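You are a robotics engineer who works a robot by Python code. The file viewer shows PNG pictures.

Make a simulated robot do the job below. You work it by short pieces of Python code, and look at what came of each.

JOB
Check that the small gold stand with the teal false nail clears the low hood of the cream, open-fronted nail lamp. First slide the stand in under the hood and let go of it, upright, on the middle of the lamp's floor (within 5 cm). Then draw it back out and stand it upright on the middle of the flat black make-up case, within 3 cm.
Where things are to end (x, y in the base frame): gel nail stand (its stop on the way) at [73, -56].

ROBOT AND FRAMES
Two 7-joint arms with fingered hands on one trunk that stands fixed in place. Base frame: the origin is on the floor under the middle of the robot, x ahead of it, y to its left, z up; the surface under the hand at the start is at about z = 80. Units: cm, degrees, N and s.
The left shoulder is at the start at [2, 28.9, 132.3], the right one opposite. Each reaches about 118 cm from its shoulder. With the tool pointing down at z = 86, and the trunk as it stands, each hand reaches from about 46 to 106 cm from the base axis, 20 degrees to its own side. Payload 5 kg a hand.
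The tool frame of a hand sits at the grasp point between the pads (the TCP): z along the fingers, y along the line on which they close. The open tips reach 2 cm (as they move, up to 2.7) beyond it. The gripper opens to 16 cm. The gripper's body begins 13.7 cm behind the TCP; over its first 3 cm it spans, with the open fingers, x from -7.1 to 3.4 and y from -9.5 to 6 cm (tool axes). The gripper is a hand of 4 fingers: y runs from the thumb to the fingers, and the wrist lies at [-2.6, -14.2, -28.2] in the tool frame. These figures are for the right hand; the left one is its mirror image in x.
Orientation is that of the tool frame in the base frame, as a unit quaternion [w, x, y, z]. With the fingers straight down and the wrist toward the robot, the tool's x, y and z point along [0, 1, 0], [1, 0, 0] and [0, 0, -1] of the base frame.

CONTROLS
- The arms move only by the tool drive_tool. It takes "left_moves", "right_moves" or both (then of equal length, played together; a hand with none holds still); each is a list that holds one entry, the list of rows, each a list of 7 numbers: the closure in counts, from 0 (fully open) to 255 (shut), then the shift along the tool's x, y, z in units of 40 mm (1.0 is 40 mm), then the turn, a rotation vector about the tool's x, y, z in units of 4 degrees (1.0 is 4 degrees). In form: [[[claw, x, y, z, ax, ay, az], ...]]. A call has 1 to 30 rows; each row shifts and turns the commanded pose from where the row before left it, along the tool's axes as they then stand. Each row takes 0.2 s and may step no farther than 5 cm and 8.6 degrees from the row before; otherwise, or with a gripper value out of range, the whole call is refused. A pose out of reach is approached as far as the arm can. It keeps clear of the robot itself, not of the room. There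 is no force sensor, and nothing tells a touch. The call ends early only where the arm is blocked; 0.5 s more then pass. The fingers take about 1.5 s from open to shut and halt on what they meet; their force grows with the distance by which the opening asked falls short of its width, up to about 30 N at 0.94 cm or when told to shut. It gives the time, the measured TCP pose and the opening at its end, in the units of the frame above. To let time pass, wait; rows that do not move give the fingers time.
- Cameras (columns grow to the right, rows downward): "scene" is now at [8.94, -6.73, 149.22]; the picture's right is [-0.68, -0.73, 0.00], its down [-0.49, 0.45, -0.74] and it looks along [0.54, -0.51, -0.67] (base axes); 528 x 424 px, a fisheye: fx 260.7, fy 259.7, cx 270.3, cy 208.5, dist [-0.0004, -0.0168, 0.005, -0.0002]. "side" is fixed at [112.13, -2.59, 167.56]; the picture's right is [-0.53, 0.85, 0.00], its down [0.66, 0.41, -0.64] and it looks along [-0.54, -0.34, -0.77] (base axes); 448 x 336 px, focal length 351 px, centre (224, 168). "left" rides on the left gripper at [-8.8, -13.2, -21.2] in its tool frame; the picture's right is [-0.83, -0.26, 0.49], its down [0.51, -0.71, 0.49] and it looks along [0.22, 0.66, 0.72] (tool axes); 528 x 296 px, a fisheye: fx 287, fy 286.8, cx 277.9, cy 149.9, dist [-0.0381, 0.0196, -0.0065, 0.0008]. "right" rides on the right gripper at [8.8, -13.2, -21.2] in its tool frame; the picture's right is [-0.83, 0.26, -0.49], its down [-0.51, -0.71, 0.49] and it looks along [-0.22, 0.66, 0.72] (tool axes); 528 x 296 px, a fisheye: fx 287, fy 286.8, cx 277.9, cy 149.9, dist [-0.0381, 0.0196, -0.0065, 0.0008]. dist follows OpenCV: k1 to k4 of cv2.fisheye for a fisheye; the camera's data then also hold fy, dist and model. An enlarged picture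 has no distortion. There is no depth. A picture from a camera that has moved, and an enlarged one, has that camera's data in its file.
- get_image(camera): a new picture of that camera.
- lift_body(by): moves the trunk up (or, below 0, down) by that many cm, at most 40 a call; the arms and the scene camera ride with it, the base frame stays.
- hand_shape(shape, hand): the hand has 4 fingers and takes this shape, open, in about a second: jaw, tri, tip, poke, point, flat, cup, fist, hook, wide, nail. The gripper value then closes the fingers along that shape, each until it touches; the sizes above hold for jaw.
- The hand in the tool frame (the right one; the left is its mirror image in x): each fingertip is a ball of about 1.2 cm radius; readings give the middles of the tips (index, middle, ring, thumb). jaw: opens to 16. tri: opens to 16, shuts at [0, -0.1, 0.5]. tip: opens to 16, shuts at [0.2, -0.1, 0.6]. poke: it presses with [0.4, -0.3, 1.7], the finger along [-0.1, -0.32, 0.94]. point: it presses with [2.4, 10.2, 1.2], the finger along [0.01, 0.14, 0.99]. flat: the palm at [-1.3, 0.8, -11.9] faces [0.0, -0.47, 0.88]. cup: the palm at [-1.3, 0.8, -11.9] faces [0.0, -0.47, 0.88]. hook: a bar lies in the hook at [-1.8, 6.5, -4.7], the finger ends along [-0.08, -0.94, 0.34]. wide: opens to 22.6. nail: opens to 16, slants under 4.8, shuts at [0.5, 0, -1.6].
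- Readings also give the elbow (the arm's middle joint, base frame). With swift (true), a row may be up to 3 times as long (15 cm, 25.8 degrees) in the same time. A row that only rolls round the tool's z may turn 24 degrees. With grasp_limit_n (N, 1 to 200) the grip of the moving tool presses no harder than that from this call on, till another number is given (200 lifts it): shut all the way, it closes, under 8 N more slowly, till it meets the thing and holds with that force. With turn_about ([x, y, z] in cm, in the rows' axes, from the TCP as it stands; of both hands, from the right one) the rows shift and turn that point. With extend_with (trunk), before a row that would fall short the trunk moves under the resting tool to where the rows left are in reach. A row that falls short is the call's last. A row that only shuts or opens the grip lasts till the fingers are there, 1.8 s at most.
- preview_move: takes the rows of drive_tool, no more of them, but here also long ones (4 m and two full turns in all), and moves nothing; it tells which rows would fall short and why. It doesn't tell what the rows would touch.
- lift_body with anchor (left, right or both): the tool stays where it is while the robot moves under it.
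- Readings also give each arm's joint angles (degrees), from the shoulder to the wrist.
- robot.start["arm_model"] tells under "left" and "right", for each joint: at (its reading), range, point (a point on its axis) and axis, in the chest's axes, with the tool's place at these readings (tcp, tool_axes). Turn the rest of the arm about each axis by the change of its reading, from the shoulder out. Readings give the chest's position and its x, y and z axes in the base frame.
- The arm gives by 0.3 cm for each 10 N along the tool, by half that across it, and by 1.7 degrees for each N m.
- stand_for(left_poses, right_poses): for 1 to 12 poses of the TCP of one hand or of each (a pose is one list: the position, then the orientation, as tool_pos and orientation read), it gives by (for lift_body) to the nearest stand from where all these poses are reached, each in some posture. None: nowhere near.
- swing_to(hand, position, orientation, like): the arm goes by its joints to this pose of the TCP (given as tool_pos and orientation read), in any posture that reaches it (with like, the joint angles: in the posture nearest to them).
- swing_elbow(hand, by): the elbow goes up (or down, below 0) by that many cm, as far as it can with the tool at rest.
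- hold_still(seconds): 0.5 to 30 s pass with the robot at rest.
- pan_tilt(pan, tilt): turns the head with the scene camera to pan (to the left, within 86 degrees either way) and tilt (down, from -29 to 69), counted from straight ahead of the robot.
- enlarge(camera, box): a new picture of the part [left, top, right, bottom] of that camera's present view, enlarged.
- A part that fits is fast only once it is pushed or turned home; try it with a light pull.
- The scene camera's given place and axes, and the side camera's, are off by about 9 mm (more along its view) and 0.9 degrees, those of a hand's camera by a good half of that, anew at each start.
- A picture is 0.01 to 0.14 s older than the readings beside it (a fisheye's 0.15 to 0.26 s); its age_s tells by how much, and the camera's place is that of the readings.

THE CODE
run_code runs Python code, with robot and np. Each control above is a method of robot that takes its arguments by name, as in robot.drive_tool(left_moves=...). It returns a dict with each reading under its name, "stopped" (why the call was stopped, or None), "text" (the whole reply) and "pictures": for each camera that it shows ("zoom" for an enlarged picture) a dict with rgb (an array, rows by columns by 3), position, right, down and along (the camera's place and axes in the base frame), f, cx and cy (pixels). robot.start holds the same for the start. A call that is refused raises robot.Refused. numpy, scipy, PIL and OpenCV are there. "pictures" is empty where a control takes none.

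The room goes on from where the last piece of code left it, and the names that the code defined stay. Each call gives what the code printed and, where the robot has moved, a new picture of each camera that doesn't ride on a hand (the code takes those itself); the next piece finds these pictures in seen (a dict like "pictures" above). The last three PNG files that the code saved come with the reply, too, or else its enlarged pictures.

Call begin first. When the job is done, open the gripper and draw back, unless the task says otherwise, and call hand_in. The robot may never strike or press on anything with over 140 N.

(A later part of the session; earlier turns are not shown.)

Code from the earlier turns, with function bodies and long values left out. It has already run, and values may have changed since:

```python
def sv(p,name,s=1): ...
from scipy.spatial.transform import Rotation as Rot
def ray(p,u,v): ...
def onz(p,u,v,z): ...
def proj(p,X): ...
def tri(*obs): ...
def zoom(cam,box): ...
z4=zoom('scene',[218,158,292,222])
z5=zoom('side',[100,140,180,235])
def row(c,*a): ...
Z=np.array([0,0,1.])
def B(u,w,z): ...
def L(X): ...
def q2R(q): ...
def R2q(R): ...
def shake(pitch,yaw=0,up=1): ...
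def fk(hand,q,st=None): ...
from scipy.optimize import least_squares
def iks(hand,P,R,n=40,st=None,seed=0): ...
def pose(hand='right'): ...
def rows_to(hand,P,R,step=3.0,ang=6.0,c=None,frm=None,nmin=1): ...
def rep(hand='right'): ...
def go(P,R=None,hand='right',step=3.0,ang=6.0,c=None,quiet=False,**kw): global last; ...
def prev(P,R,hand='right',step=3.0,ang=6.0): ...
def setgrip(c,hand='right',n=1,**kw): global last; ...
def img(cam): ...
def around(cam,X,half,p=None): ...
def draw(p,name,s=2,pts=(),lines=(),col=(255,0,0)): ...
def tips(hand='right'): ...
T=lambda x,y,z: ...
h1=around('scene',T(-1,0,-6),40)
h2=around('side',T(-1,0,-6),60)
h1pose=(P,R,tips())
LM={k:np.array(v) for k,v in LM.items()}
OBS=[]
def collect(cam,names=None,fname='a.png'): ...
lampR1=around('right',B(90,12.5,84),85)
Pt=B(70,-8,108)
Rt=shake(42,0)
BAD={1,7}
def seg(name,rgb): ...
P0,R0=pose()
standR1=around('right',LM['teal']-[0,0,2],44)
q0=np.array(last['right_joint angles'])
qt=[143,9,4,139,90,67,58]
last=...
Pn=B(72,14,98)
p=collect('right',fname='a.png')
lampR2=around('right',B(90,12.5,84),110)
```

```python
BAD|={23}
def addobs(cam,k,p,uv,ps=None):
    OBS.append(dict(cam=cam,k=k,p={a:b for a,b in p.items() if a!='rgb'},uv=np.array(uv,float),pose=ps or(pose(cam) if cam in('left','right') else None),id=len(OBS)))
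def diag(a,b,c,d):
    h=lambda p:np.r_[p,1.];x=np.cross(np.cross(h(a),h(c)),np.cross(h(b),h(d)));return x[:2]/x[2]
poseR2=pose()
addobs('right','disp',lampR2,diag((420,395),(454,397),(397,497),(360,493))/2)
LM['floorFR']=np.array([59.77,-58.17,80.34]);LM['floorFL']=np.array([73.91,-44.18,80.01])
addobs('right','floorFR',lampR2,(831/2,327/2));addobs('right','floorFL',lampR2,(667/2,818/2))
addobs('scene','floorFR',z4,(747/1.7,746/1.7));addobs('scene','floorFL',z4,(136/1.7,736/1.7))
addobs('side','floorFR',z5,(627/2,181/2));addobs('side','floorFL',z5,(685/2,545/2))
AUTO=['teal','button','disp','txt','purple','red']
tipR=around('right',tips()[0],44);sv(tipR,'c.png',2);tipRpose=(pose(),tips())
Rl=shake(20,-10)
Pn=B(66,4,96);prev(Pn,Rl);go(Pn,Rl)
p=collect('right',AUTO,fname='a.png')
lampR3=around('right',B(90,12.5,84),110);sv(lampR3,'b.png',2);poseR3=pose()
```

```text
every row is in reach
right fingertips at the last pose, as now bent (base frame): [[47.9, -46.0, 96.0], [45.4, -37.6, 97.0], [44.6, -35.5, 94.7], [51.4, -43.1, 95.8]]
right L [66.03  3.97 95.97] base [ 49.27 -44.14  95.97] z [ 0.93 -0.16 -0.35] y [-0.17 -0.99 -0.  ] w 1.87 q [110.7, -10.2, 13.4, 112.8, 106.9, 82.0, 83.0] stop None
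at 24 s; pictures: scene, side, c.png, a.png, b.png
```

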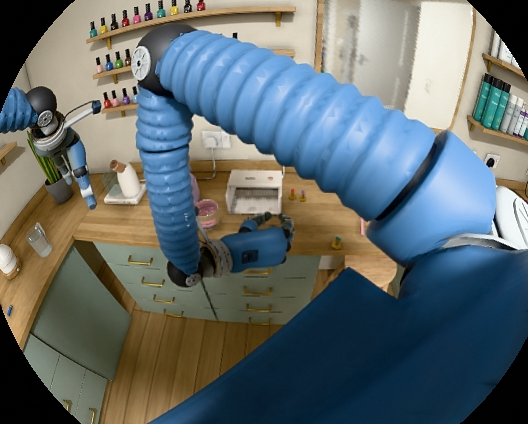

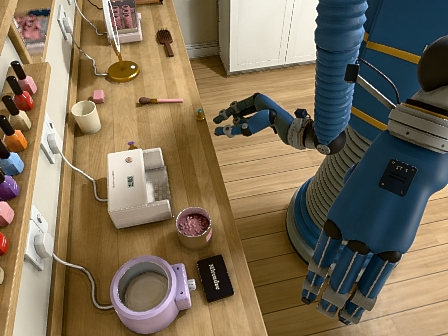

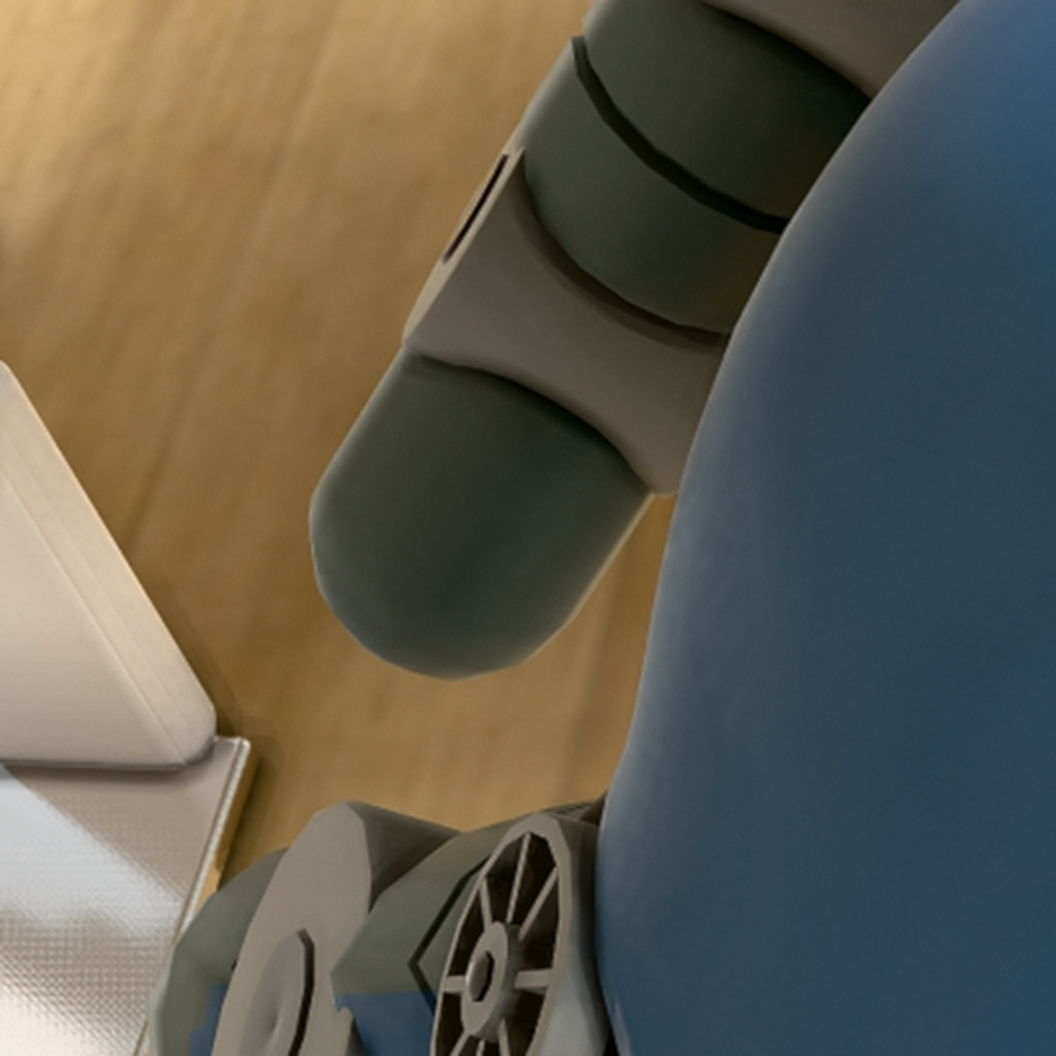

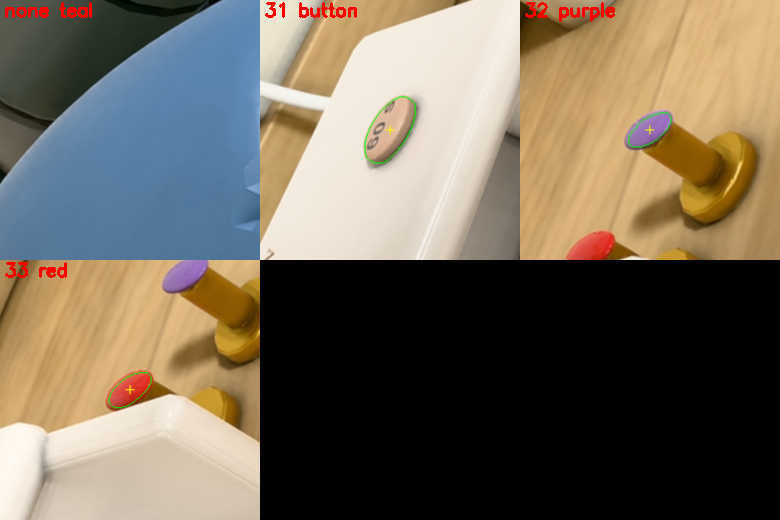

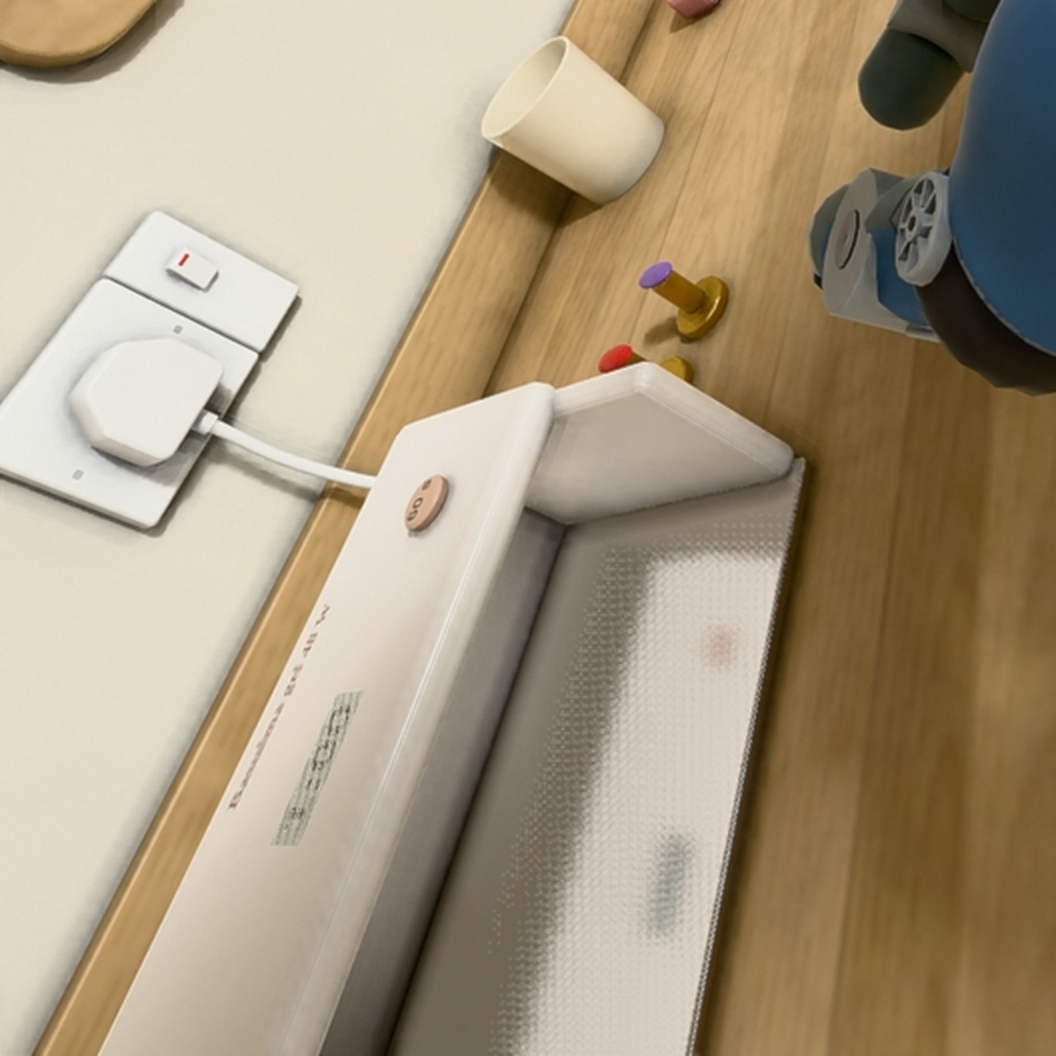

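```python
addobs('right','disp',lampR3,diag((337,693),(363,691),(298,845),(271,845))/2)
addobs('right','floorFR',lampR3,(802/2,459/2))
addobs('right','floorFR',tipR,(247/2,740/2),tipRpose[0])
Pn=B(61,-19,91);Rg=shake(42,0);prev(Pn,Rg);go(Pn,Rg)
p=collect('right',AUTO,fname='a.png');sv(p,'b.png',2)
standR2=around('right',LM['teal']-[0,0,2],44);sv(standR2,'c.png',2);poseS2=pose()
```

```text
right hand would fall short: row 9 (row 9: joint 4 at its end (1 is at the shoulder); short by 1.0 cm and 1.0 degrees; the last pose is in reach with the trunk moved by 5.0 cm; with extend_with the robot looks for a place from which the rows are in reach)
right fingertips at the last pose, as now bent (base frame): [[28.3, -58.7, 90.7], [25.1, -51.6, 94.7], [23.5, -49.1, 93.4], [31.3, -55.2, 90.7]]
right L [ 61.35 -18.03  90.92] base [ 30.34 -56.29  90.92] z [ 0.75 -0.01 -0.66] y [-0.01 -1.    0.  ] w 1.87 q [108.4, 1.7, -0.7, 144.8, 69.2, 65.7, 103.2] stop None
at 26 s; pictures: scene, side, a.png, b.png, c.png
```

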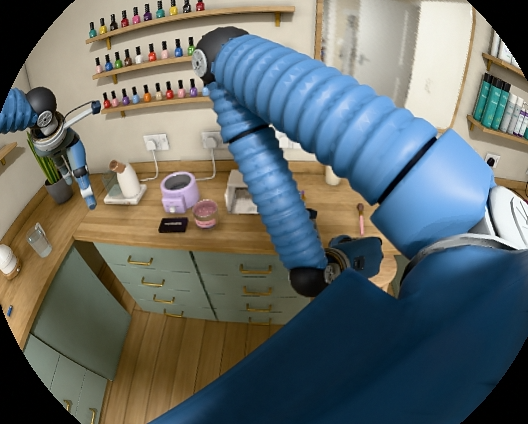

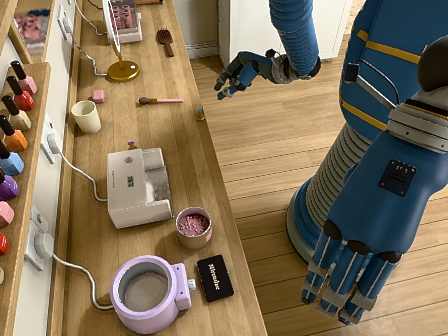

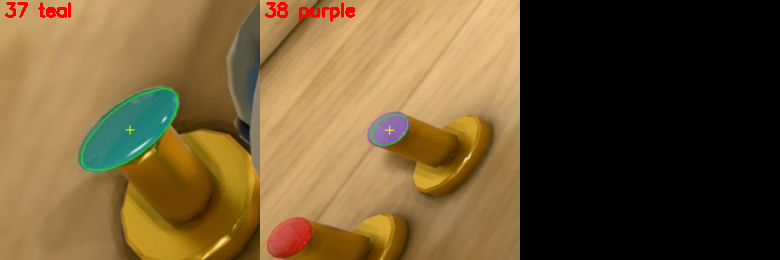

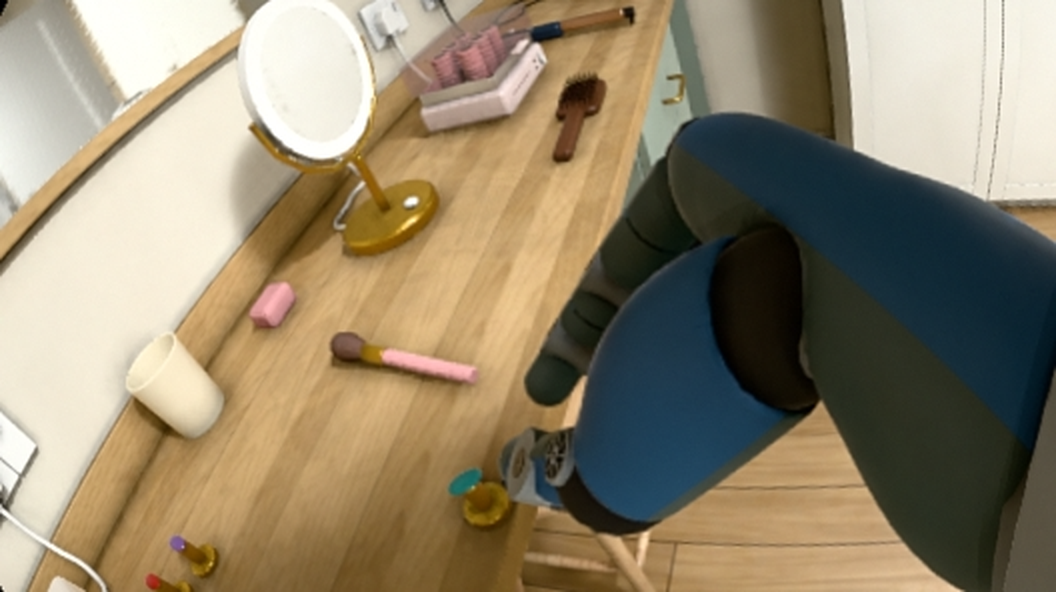

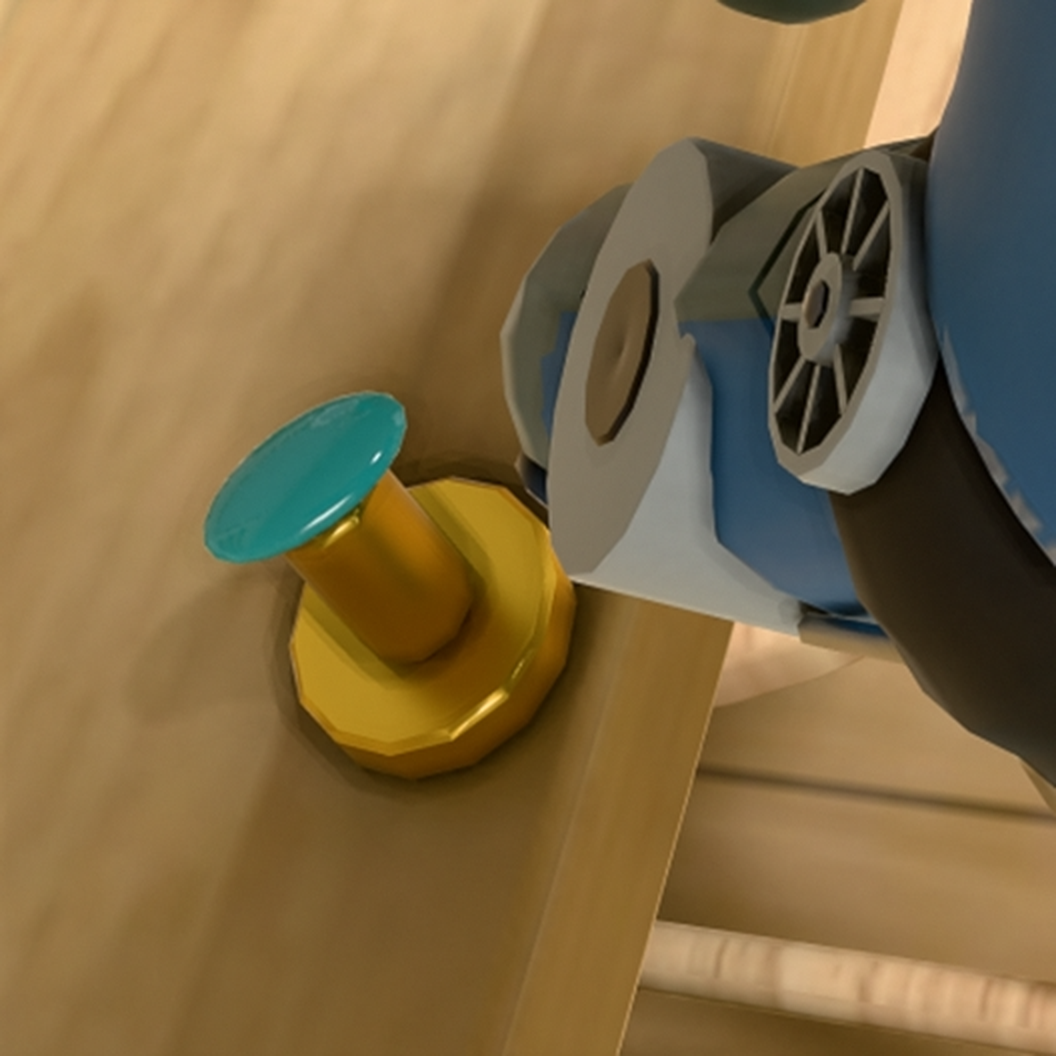

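```python
CAMS=['right','scene','side','left']
CAL={c:np.zeros(6) for c in CAMS}
def frame_of(cam,ps=None): return (ps or pose(cam))[1] if cam in('left','right') else np.eye(3)
def fix(p,cam,ps=None,cal=None):
    c=(cal or CAL)[cam];F=frame_of(cam,ps);dR=Rot.from_rotvec(F@np.radians(c[3:])).as_matrix();q=dict(p)
    q['position']=np.array(p['position'])+F@c[:3]
    for a in('right','down','along'): q[a]=dR@np.array(p[a])
    return q
KN=[]  # known points: cam,p,uv,X,pose,sigma
KN.append(('right',tipR,(452/2,537/2),tipRpose[1][0],tipRpose[0],0.08))
KN.append(('side',h2,(537/2,515/2),h1pose[2][0],None,0.15));KN.append(('side',h2,(633/2,453/2),h1pose[2][3],None,0.15))
KN.append(('scene',h1,(436/1.8,760/1.8),h1pose[2][3],None,0.2))
def rres(p,uv,X):
    o,d=ray(p,*uv);v=X-o;e=v-d*(v@d);return np.array([e@p['right'],e@p['down']]),np.linalg.norm(v)
def BA(verbose=True):
    ob=[o for o in OBS if o['id'] not in BAD];ks=sorted({o['k'] for o in ob})
    def un(x): return {c:x[6*i:6*i+6] for i,c in enumerate(CAMS)},{k:x[24+3*i:27+3*i] for i,k in enumerate(ks)}
    def f(x):
        cal,lm=un(x);r=[]
        for c in CAMS:
            s=0.55 if c in('left','right') else 1;r+=list(cal[c][:3]/(0.8*s))+list(cal[c][3:]/(0.7*s))
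        for o in ob:
            e,d=rres(fix(o['p'],o['cam'],o['pose'],cal),o['uv'],lm[o['k']]);r+=list(e/(0.04+0.001*d))
        for cam,p,uv,X,ps,s in KN: r+=list(rres(fix(p,cam,ps,cal),uv,X)[0]/s)
        return np.array(r)
    s=least_squares(f,np.concatenate([CAL[c] for c in CAMS]+[LM[k] for k in ks]),loss='soft_l1',f_scale=2)
    cal,lm=un(s.x);CAL.update(cal);LM.update(lm);sd=np.sqrt(np.diag(np.linalg.inv(s.jac.T@s.jac)))
    for i,c in enumerate(CAMS): print(c,cal[c],sd[6*i:6*i+6])
    for i,k in enumerate(ks): print(k,L(lm[k]),lm[k],sd[24+3*i:27+3*i])
    if verbose:
        print([(o['id'],o['cam'][:2],o['k'],round(float(np.linalg.norm(rres(fix(o['p'],o['cam'],o['pose']),o['uv'],lm[o['k']])[0])),2)) for o in ob])
        print([rres(fix(p,cam,ps),uv,X)[0] for cam,p,uv,X,ps,s in KN])
BA()
```

```text
right [-0.24  0.04 -0.86  0.14 -0.1   0.25] [0.15 0.16 0.18 0.15 0.21 0.14]
scene [ 0.14  0.59 -0.14  0.15 -0.62  0.45] [0.43 0.49 0.41 0.27 0.3  0.26]
side [ 0.95  0.16  0.13 -0.13  0.19  0.47] [0.52 0.44 0.45 0.26 0.28 0.22]
left [ 0. -0.  0. -0. -0. -0.] [0.44 0.44 0.44 0.39 0.39 0.39]
button [93.97  6.91 90.55] [ 71.01 -61.93  90.55] [0.1  0.13 0.18]
disp [93.88 14.92 90.33] [ 76.64 -56.23  90.33] [0.12 0.13 0.18]
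floorFL [83.84 22.81 80.66] [ 75.18 -43.55  80.66] [0.14 0.17 0.28]
floorFR [84.05  2.9  80.83] [ 61.18 -57.7   80.83] [0.09 0.16 0.21]
purple [93.92 -6.35 84.17] [ 61.55 -71.22  84.17] [0.09 0.14 0.2 ]
red [94.92 -2.21 84.23] [ 65.19 -69.03  84.23] [0.11 0.18 0.23]
teal [ 69.02 -17.31  84.19] [ 36.25 -61.24  84.19] [0.09 0.13 0.21]
txt [75.81 43.17 81.63] [ 84.01 -23.52  81.63] [0.19 0.18 0.32]
[(0, 'ri', 'button', 0.04), (2, 'ri', 'purple', 0.13), (3, 'ri', 'red', 0.03), (4, 'sc', 'teal', 0.04), (5, 'sc', 'button', 0.04), (6, 'sc', 'disp', 0.09), (8, 'sc', 'purple', 0.05), (9, 'sc', 'red', 0.09), (10, 'si', 'teal', 0.11), (11, 'si', 'button', 0.1), (12, 'si', 'disp', 0.07), (13, 'si', 'txt', 0.05), (14, 'si', 'purple', 0.06), (15, 'ri', 'disp', 0.02), (16, 'ri', 'txt', 0.01), (17, 'sc', 'txt', 0.05), (18, 'ri', 'teal', 0.06), (19, 'ri', 'purple', 0.22), (20, 'ri', 'purple', 0.28), (21, 'ri', 'button', 0.07), (22, 'ri', 'purple', 0.2), (24, 'ri', 'disp', 0.05), (25, 'ri', 'floorFR', 0.08), (26, 'ri', 'floorFL', 0.06), (27, 'sc', 'floorFR', 0.1), (28, 'sc', 'floorFL', 0.07), (29, 'si', 'floorFR', 0.04), (30, 'si', 'floorFL', 0.09), (31, 'ri', 'button', 0.07), (32, 'ri', 'purple', 0.1), (33, 'ri', 'red', 0.01), (34, 'ri', 'disp', 0.04), (35, 'ri', 'floorFR', 0.11), (36, 'ri', 'floorFR', 0.05), (37, 'ri', 'teal', 0.05), (38, 'ri', 'purple', 0.09)]
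[array([-0.05, -0.03]), array([-0.09,  0.18]), array([0.04, 0.01]), array([0.05, 0.13])]
at 26 s; pictures: none, as the robot has not moved
```

```python
poseR1=h1pose[:2]
V={'R1':fix(lampR1,'right',poseR1),'R2':fix(lampR2,'right',poseR2),'R3':fix(lampR3,'right',poseR3),'z4':fix(z4,'scene'),'z5':fix(z5,'side')}
for nm,s,pts in (('R2',2,[(590,327),(400,685)]),('R3',2,[(523,508),(325,1056)]),('z5',2,[(481,215),(505,440)]),('z4',1.7,[(220,428),(730,437)])):
    for u,v in pts:
        o,d=ray(V[nm],u/s,v/s);o=L(o);d=L(d)
        print(nm,'z=89:',(o+d*(89-o[2])/d[2]),'slope du/dz',round(d[0]/d[2],2))
def box(u0,u1,w0,w1,z0,z1):
    c=lambda i,j,k:B((u0,u1)[i],(w0,w1)[j],(z0,z1)[k])
    return [[c(0,0,k),c(1,0,k),c(1,1,k),c(0,1,k),c(0,0,k)] for k in(0,1)]+[[c(i,j,0),c(i,j,1)] for i in(0,1) for j in(0,1)]
ln=box(90.1,100.6,2.4,23.4,88.8,90.33)+box(84.1,100.6,2.4,3.9,80.3,89.3)+box(83.9,100,2.85,22.85,80.75,80.75)
draw(V['R1'],'a.png',2,[],ln);draw(V['R3'],'b.png',2,[],ln)
def circ(c,r,n=24): return [np.array(c)+r*np.array([np.cos(t),np.sin(t),0]) for t in np.linspace(0,2*np.pi,n+1)]
def standlines(c,z0): 
    c=np.array([c[0],c[1],0.]);return [circ(c+Z*z0,1.6),circ(c+Z*(z0+0.6),1.6),circ(c+Z*(z0+0.6),0.62),circ(c+Z*(z0+3.5),0.62)]
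draw(fix(standR2,'right',poseS2),'c.png',2,[LM['teal']],standlines(LM['teal'],80.3))
```

```text
R2 z=89: [89.81  8.78 89.  ] slope du/dz -0.95
R2 z=89: [89.84 22.28 89.  ] slope du/dz -0.95
R3 z=89: [89.82  6.94 89.  ] slope du/dz -1.72
R3 z=89: [89.24 20.96 89.  ] slope du/dz -1.69
z5 z=89: [89.85 10.61 89.  ] slope du/dz -0.11
z5 z=89: [89.77 21.99 89.  ] slope du/dz -0.11
z4 z=89: [89.65 20.11 89.  ] slope du/dz -1.31
z4 z=89: [89.91  3.69 89.  ] slope du/dz -1.32
at 26 s; pictures: a.png, b.png, c.png
```

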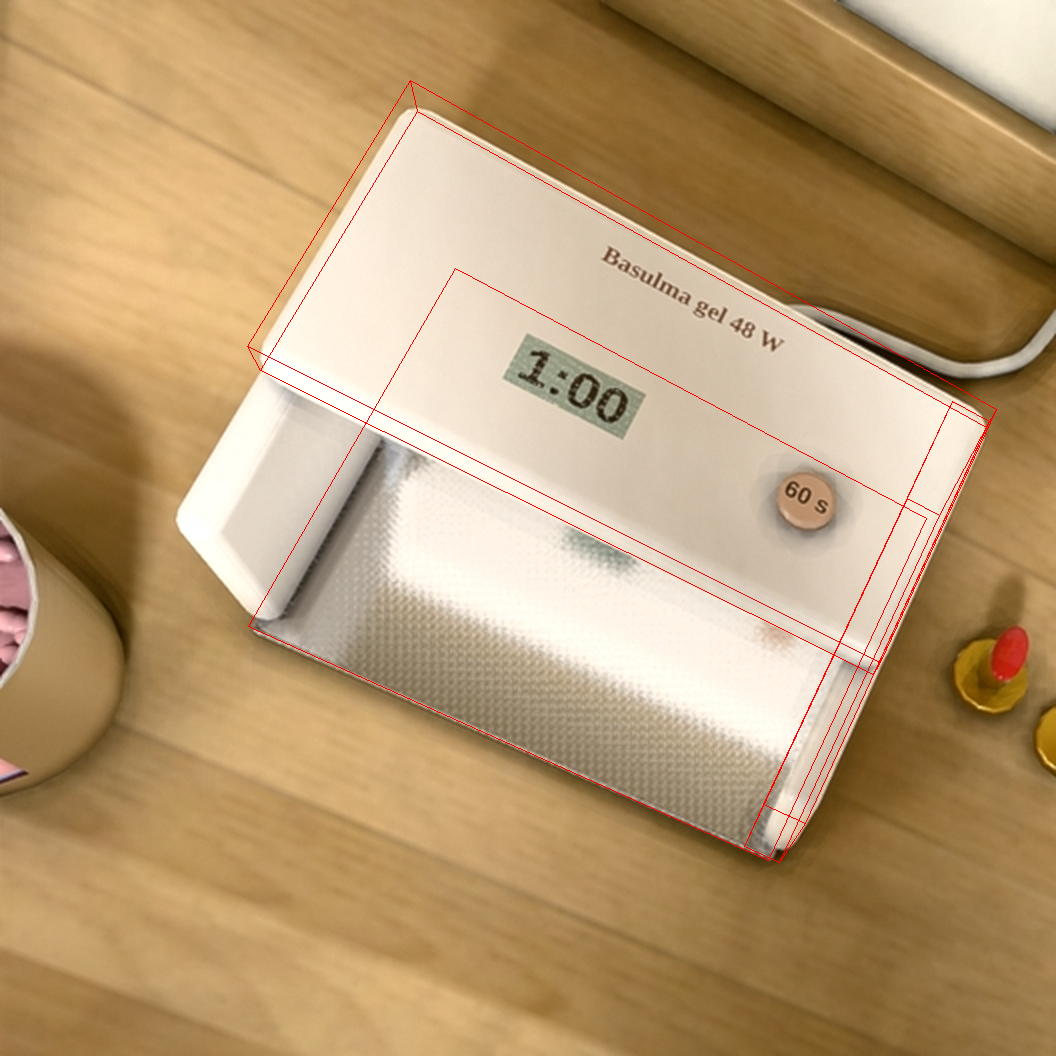

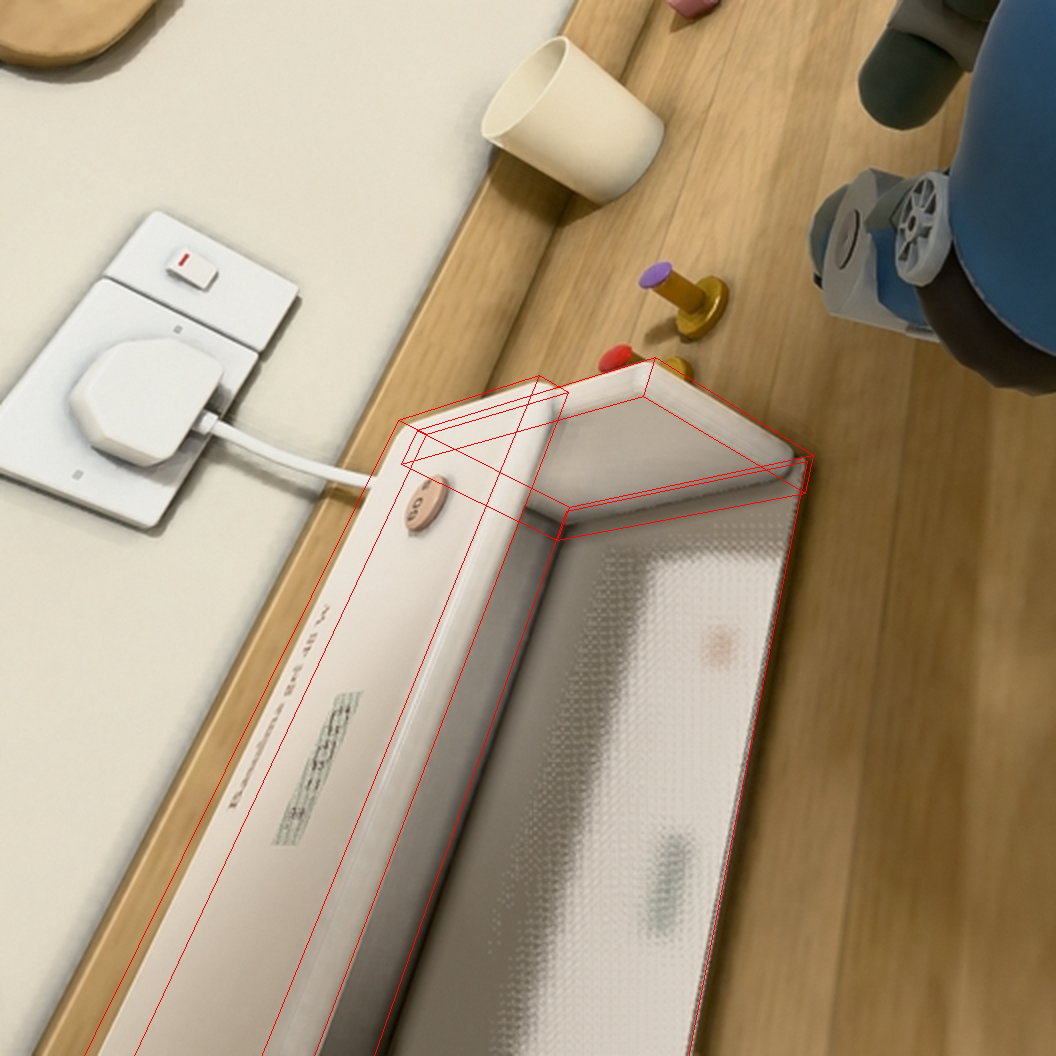

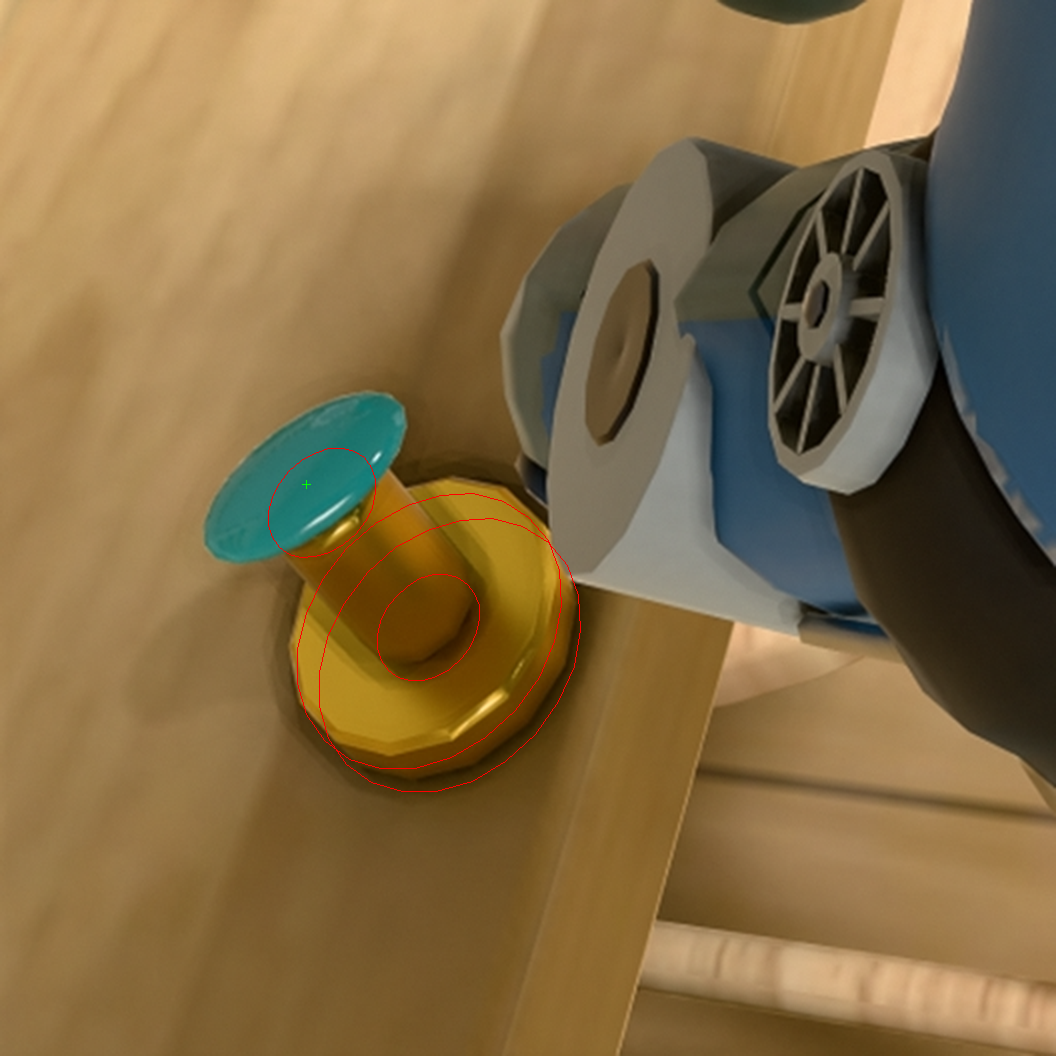

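```python
def sgo(P,R=None,hand='right',step=3.0,ang=6.0,**kw):
    if R is None: R=pose(hand)[1]
    rows=rows_to(hand,P,R,step,ang)
    if len(rows)>30: rows=rows_to(hand,P,R,step*3,ang*3)
    t=robot.preview_move(**{hand+'_moves':[rows]})['text']
    if 'every row is in reach' not in t: print('NOT MOVED:',t);raise RuntimeError('out of reach')
    go(P,R,hand,step,ang,**kw)
    if last['stopped']: raise RuntimeError(last['stopped'])
MID=np.array([0.15,-0.05,0.52])
def tcp_for(pinch,R): return np.array(pinch)-R@MID
def pinch(): P,R=pose();return P+R@MID
Rg=shake(43,0)
G=B(69.02,-17.31,82.65)
setgrip(183)
sgo(tcp_for(G+B(-3.5,0,4.5),Rg),Rg,step=1.5)
def look(X,name,z0=80.45,cams=('right','side'),hw=(50,37)):
    out={}
    for cam,h,nm in zip(cams,hw,name):
        z=fix(around(cam,np.array([X[0],X[1],z0+2.5]),h),cam);draw(z,nm+'.png',2 if cam!='scene' else 1.7,[tips()[0],tips()[3]],standlines(X,z0));out[cam]=z
    return out
o=look(LM['teal'],'ab')
collect('right',['teal','purple','red'],'c.png');
```

```text
width 4.26 [[0.14, 3.47, 0.65], [-1.51, -0.49, -7.5], [-4.49, -1.08, -8.71], [0.05, -3.56, 0.39]]
right L [ 64.97 -17.42  87.41] base [ 33.32 -58.43  87.41] z [ 0.73 -0.   -0.68] y [-0. -1.  0.] w 4.26 q [107.1, 4.0, -3.6, 138.5, 66.8, 62.5, 97.6] stop None
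at 29 s; pictures: scene, side, a.png, b.png, c.png
```

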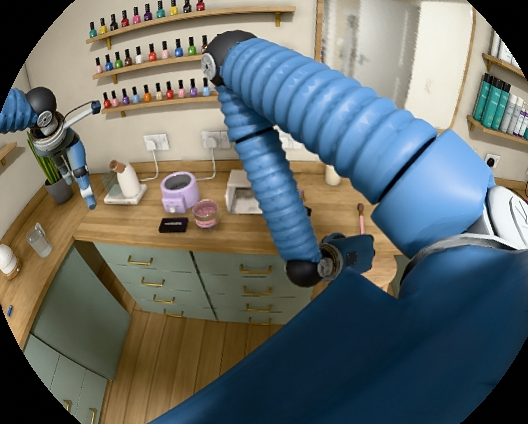

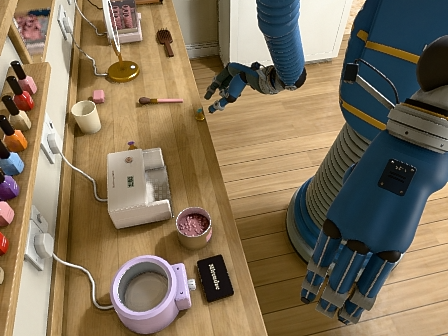

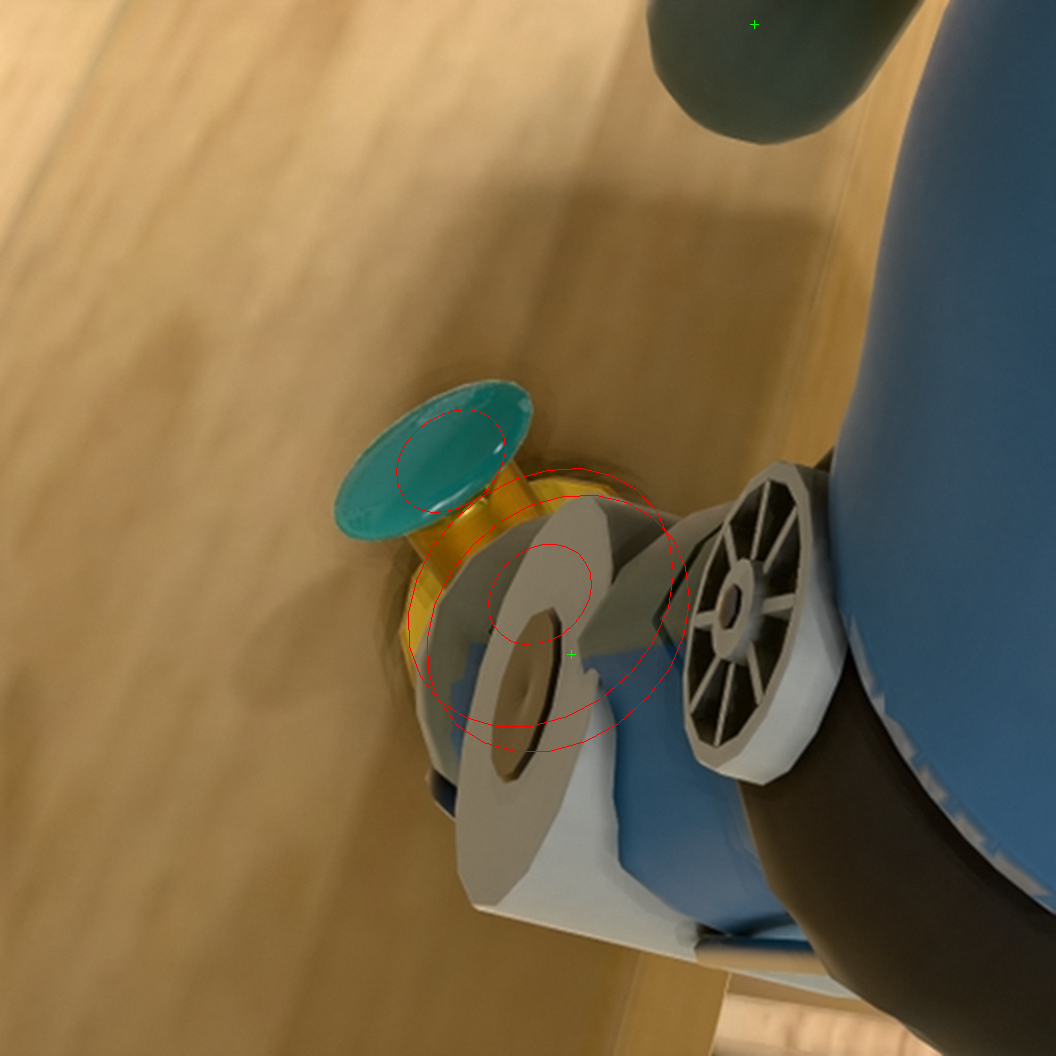

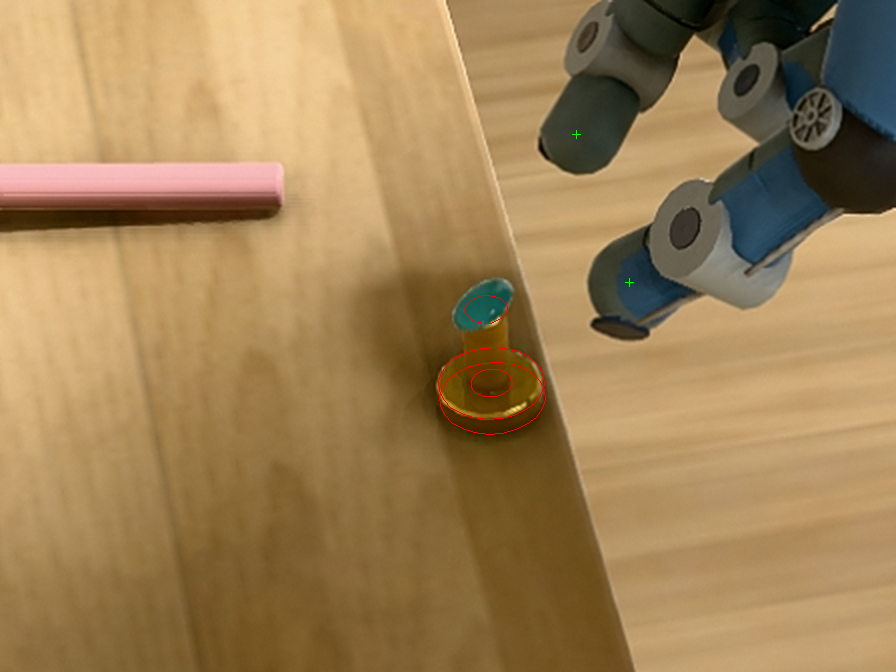

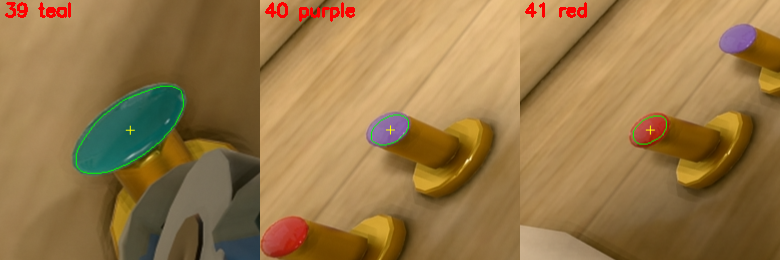

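```python
BA(False)
G=np.array([LM['teal'][0],LM['teal'][1],82.65])
sgo(tcp_for(G+B(-0.8,0,1.0),Rg),Rg,step=1.0)
sgo(tcp_for(G,Rg),Rg,step=0.5)
print('pinch',L(pinch()),'target',L(G))
o=look(LM['teal'],'ab')
```

```text
right [-0.11  0.09 -1.    0.23 -0.04  0.44] [0.13 0.15 0.17 0.15 0.2  0.13]
scene [ 0.18  0.48 -0.17  0.23 -0.74  0.4 ] [0.43 0.48 0.42 0.27 0.3  0.26]
side [ 0.95  0.07  0.13 -0.18  0.13  0.36] [0.51 0.44 0.45 0.26 0.27 0.22]
left [ 0. -0. -0. -0. -0. -0.] [0.44 0.44 0.44 0.39 0.39 0.39]
button [93.99  6.93 90.69] [ 71.04 -61.93  90.69] [0.1  0.13 0.18]
disp [93.93 14.94 90.48] [ 76.68 -56.25  90.48] [0.12 0.13 0.18]
floorFL [83.91 22.85 80.78] [ 75.27 -43.57  80.78] [0.14 0.17 0.28]
floorFR [84.07  2.95 80.94] [ 61.23 -57.68  80.94] [0.09 0.16 0.2 ]
purple [93.93 -6.3  84.26] [ 61.59 -71.2   84.26] [0.09 0.14 0.19]
red [94.92 -2.15 84.28] [ 65.24 -68.98  84.28] [0.11 0.18 0.22]
teal [ 69.07 -17.22  84.27] [ 36.34 -61.21  84.27] [0.08 0.13 0.2 ]
txt [75.96 43.2  81.78] [ 84.14 -23.6   81.78] [0.19 0.18 0.32]
right L [ 67.78 -17.18  83.95] base [ 35.46 -60.26  83.95] z [ 0.73  0.01 -0.68] y [ 0.01 -1.   -0.  ] w 4.26 q [103.5, 5.4, -5.4, 132.6, 65.2, 61.3, 95.3] stop None
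right L [ 68.49 -17.09  82.88] base [ 36.03 -60.7   82.88] z [ 0.73 -0.01 -0.68] y [-0.01 -1.    0.01] w 4.26 q [102.4, 5.7, -5.6, 130.3, 66.2, 60.6, 93.7] stop None
pinch [ 68.97 -17.04  82.63] target [ 69.07 -17.22  82.65]
at 31 s; pictures: scene, side, a.png, b.png
```

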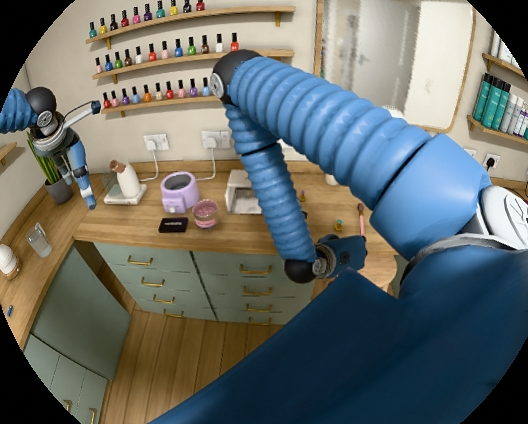

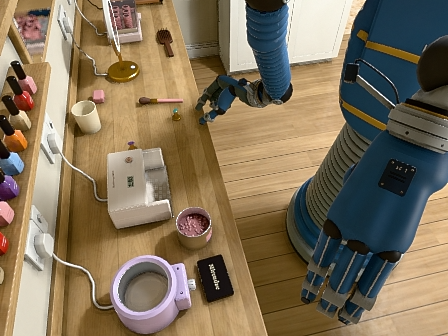

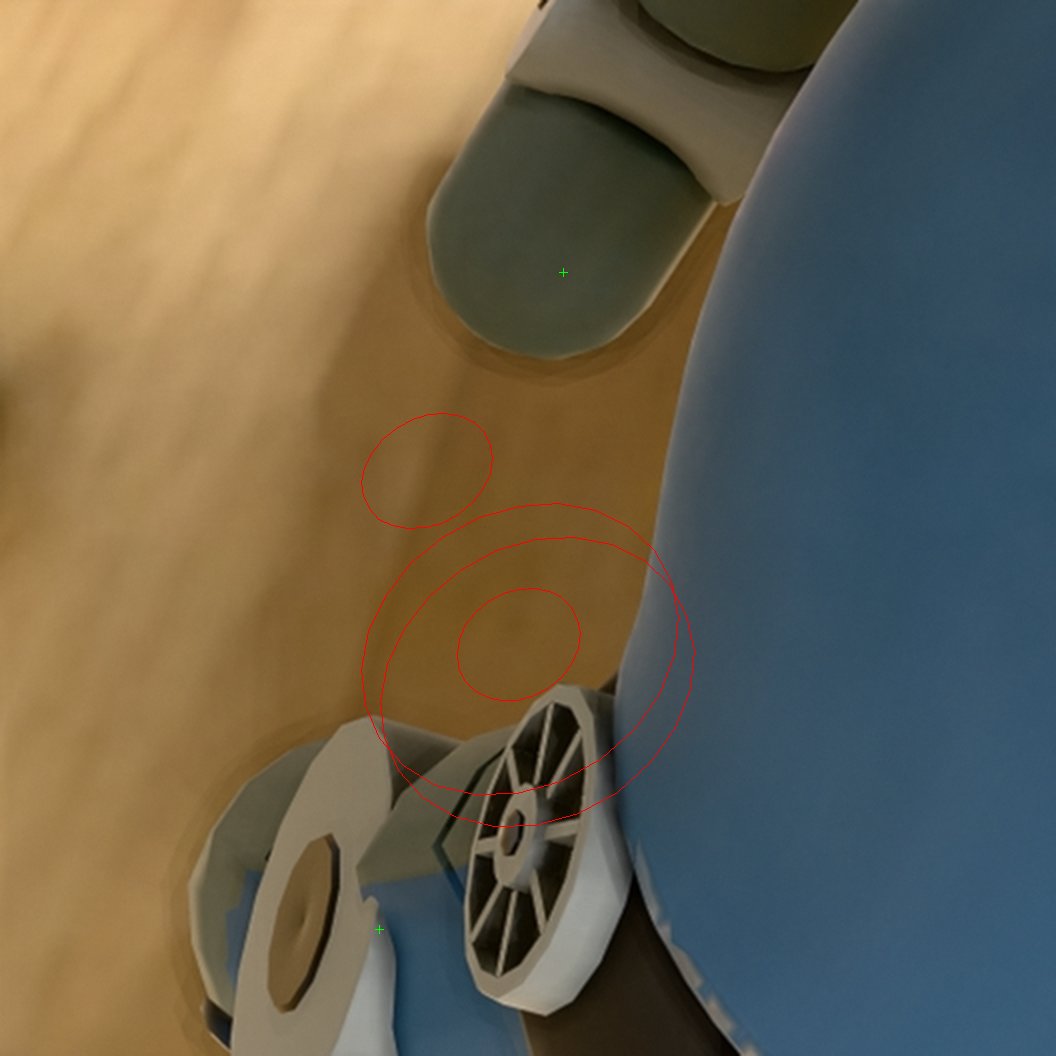

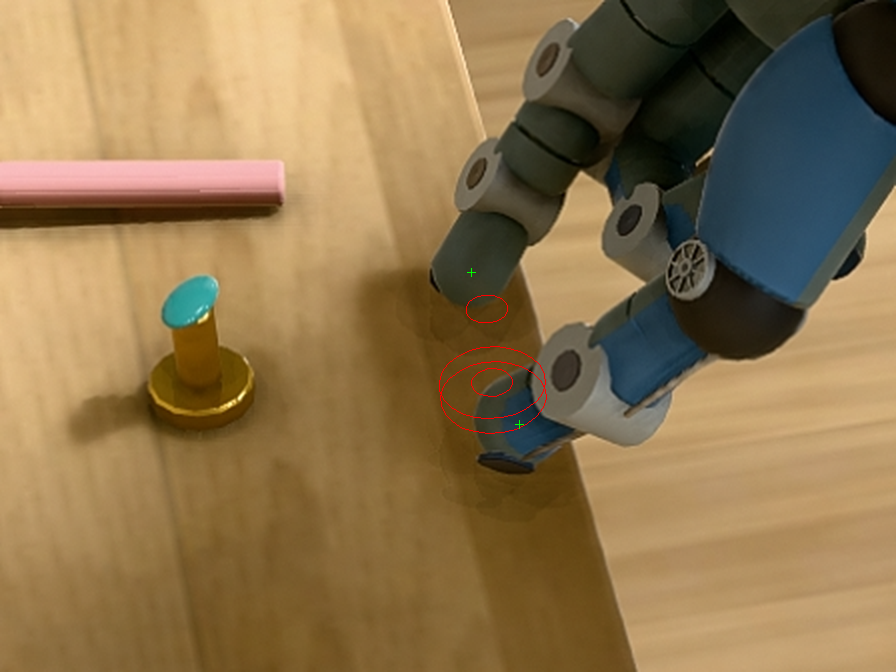

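```python
sd=o['side'];X=onz(sd,190/2,302/2,84.27);print('new nail',L(X),X)
LM['teal0']=LM['teal'].copy()
for ob in OBS:
    if ob['k']=='teal': ob['k']='teal0'
LM['teal']=X
sgo(tcp_for(G+B(0,0,6),Rg),Rg,step=1.5)
collect('right',['teal','purple','red'],'a.png');collect('side',['teal','button','disp','txt','purple'],'b.png')
p=collect('scene',['teal'],'c.png')
BA()
```

```text
new nail [ 77.63 -19.08  84.27] [ 41.04 -68.59  84.27]
right L [ 68.67 -17.33  88.82] base [ 35.98 -61.    88.82] z [ 0.73  0.01 -0.68] y [ 0.01 -1.   -0.  ] w 4.26 q [111.1, 6.0, -7.4, 137.4, 64.4, 60.2, 92.7] stop None
right [-0.18  0.08 -0.96  0.21 -0.    0.38] [0.13 0.15 0.17 0.15 0.2  0.13]
scene [ 0.19  0.5  -0.18  0.21 -0.72  0.4 ] [0.42 0.48 0.41 0.27 0.3  0.26]
side [ 0.98  0.23  0.09 -0.26  0.16  0.41] [0.49 0.4  0.42 0.24 0.25 0.21]
left [-0. -0.  0. -0. -0. -0.] [0.44 0.44 0.44 0.38 0.38 0.39]
button [93.97  6.92 90.67] [ 71.02 -61.92  90.67] [0.1  0.13 0.17]
disp [93.92 14.93 90.43] [ 76.68 -56.26  90.43] [0.11 0.13 0.17]
floorFL [83.9  22.83 80.75] [ 75.24 -43.58  80.75] [0.13 0.17 0.27]
floorFR [84.08  2.92 80.91] [ 61.22 -57.71  80.91] [0.09 0.16 0.2 ]
purple [93.95 -6.32 84.27] [ 61.59 -71.22  84.27] [0.09 0.13 0.19]
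red [94.92 -2.16 84.24] [ 65.23 -68.99  84.24] [0.11 0.17 0.22]
teal [ 77.72 -19.33  84.31] [ 40.93 -68.84  84.31] [0.1  0.26 0.29]
teal0 [ 69.07 -17.24  84.24] [ 36.33 -61.22  84.24] [0.08 0.13 0.2 ]
txt [75.95 43.19 81.76] [ 84.12 -23.61  81.76] [0.18 0.17 0.3 ]
[(0, 'ri', 'button', 0.05), (2, 'ri', 'purple', 0.11), (3, 'ri', 'red', 0.08), (4, 'sc', 'teal0', 0.06), (5, 'sc', 'button', 0.06), (6, 'sc', 'disp', 0.1), (8, 'sc', 'purple', 0.08), (9, 'sc', 'red', 0.06), (10, 'si', 'teal0', 0.1), (11, 'si', 'button', 0.06), (12, 'si', 'disp', 0.05), (13, 'si', 'txt', 0.03), (14, 'si', 'purple', 0.02), (15, 'ri', 'disp', 0.03), (16, 'ri', 'txt', 0.02), (17, 'sc', 'txt', 0.07), (18, 'ri', 'teal0', 0.06), (19, 'ri', 'purple', 0.18), (20, 'ri', 'purple', 0.24), (21, 'ri', 'button', 0.07), (22, 'ri', 'purple', 0.19), (24, 'ri', 'disp', 0.04), (25, 'ri', 'floorFR', 0.09), (26, 'ri', 'floorFL', 0.07), (27, 'sc', 'floorFR', 0.11), (28, 'sc', 'floorFL', 0.09), (29, 'si', 'floorFR', 0.06), (30, 'si', 'floorFL', 0.12), (31, 'ri', 'button', 0.07), (32, 'ri', 'purple', 0.1), (33, 'ri', 'red', 0.11), (34, 'ri', 'disp', 0.06), (35, 'ri', 'floorFR', 0.11), (36, 'ri', 'floorFR', 0.06), (37, 'ri', 'teal0', 0.13), (38, 'ri', 'purple', 0.13), (39, 'ri', 'teal0', 0.07), (40, 'ri', 'purple', 0.21), (41, 'ri', 'red', 0.16), (42, 'ri', 'teal', 0.03), (43, 'ri', 'purple', 0.16), (44, 'si', 'teal', 0.15), (45, 'si', 'button', 0.09), (46, 'si', 'disp', 0.08), (47, 'si', 'txt', 0.03), (48, 'si', 'purple', 0.03)]
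[array([-0.04,  0.02]), array([-0.09,  0.22]), array([0.04, 0.04]), array([0.05, 0.17])]
at 33 s; pictures: scene, side, a.png, b.png, c.png
```

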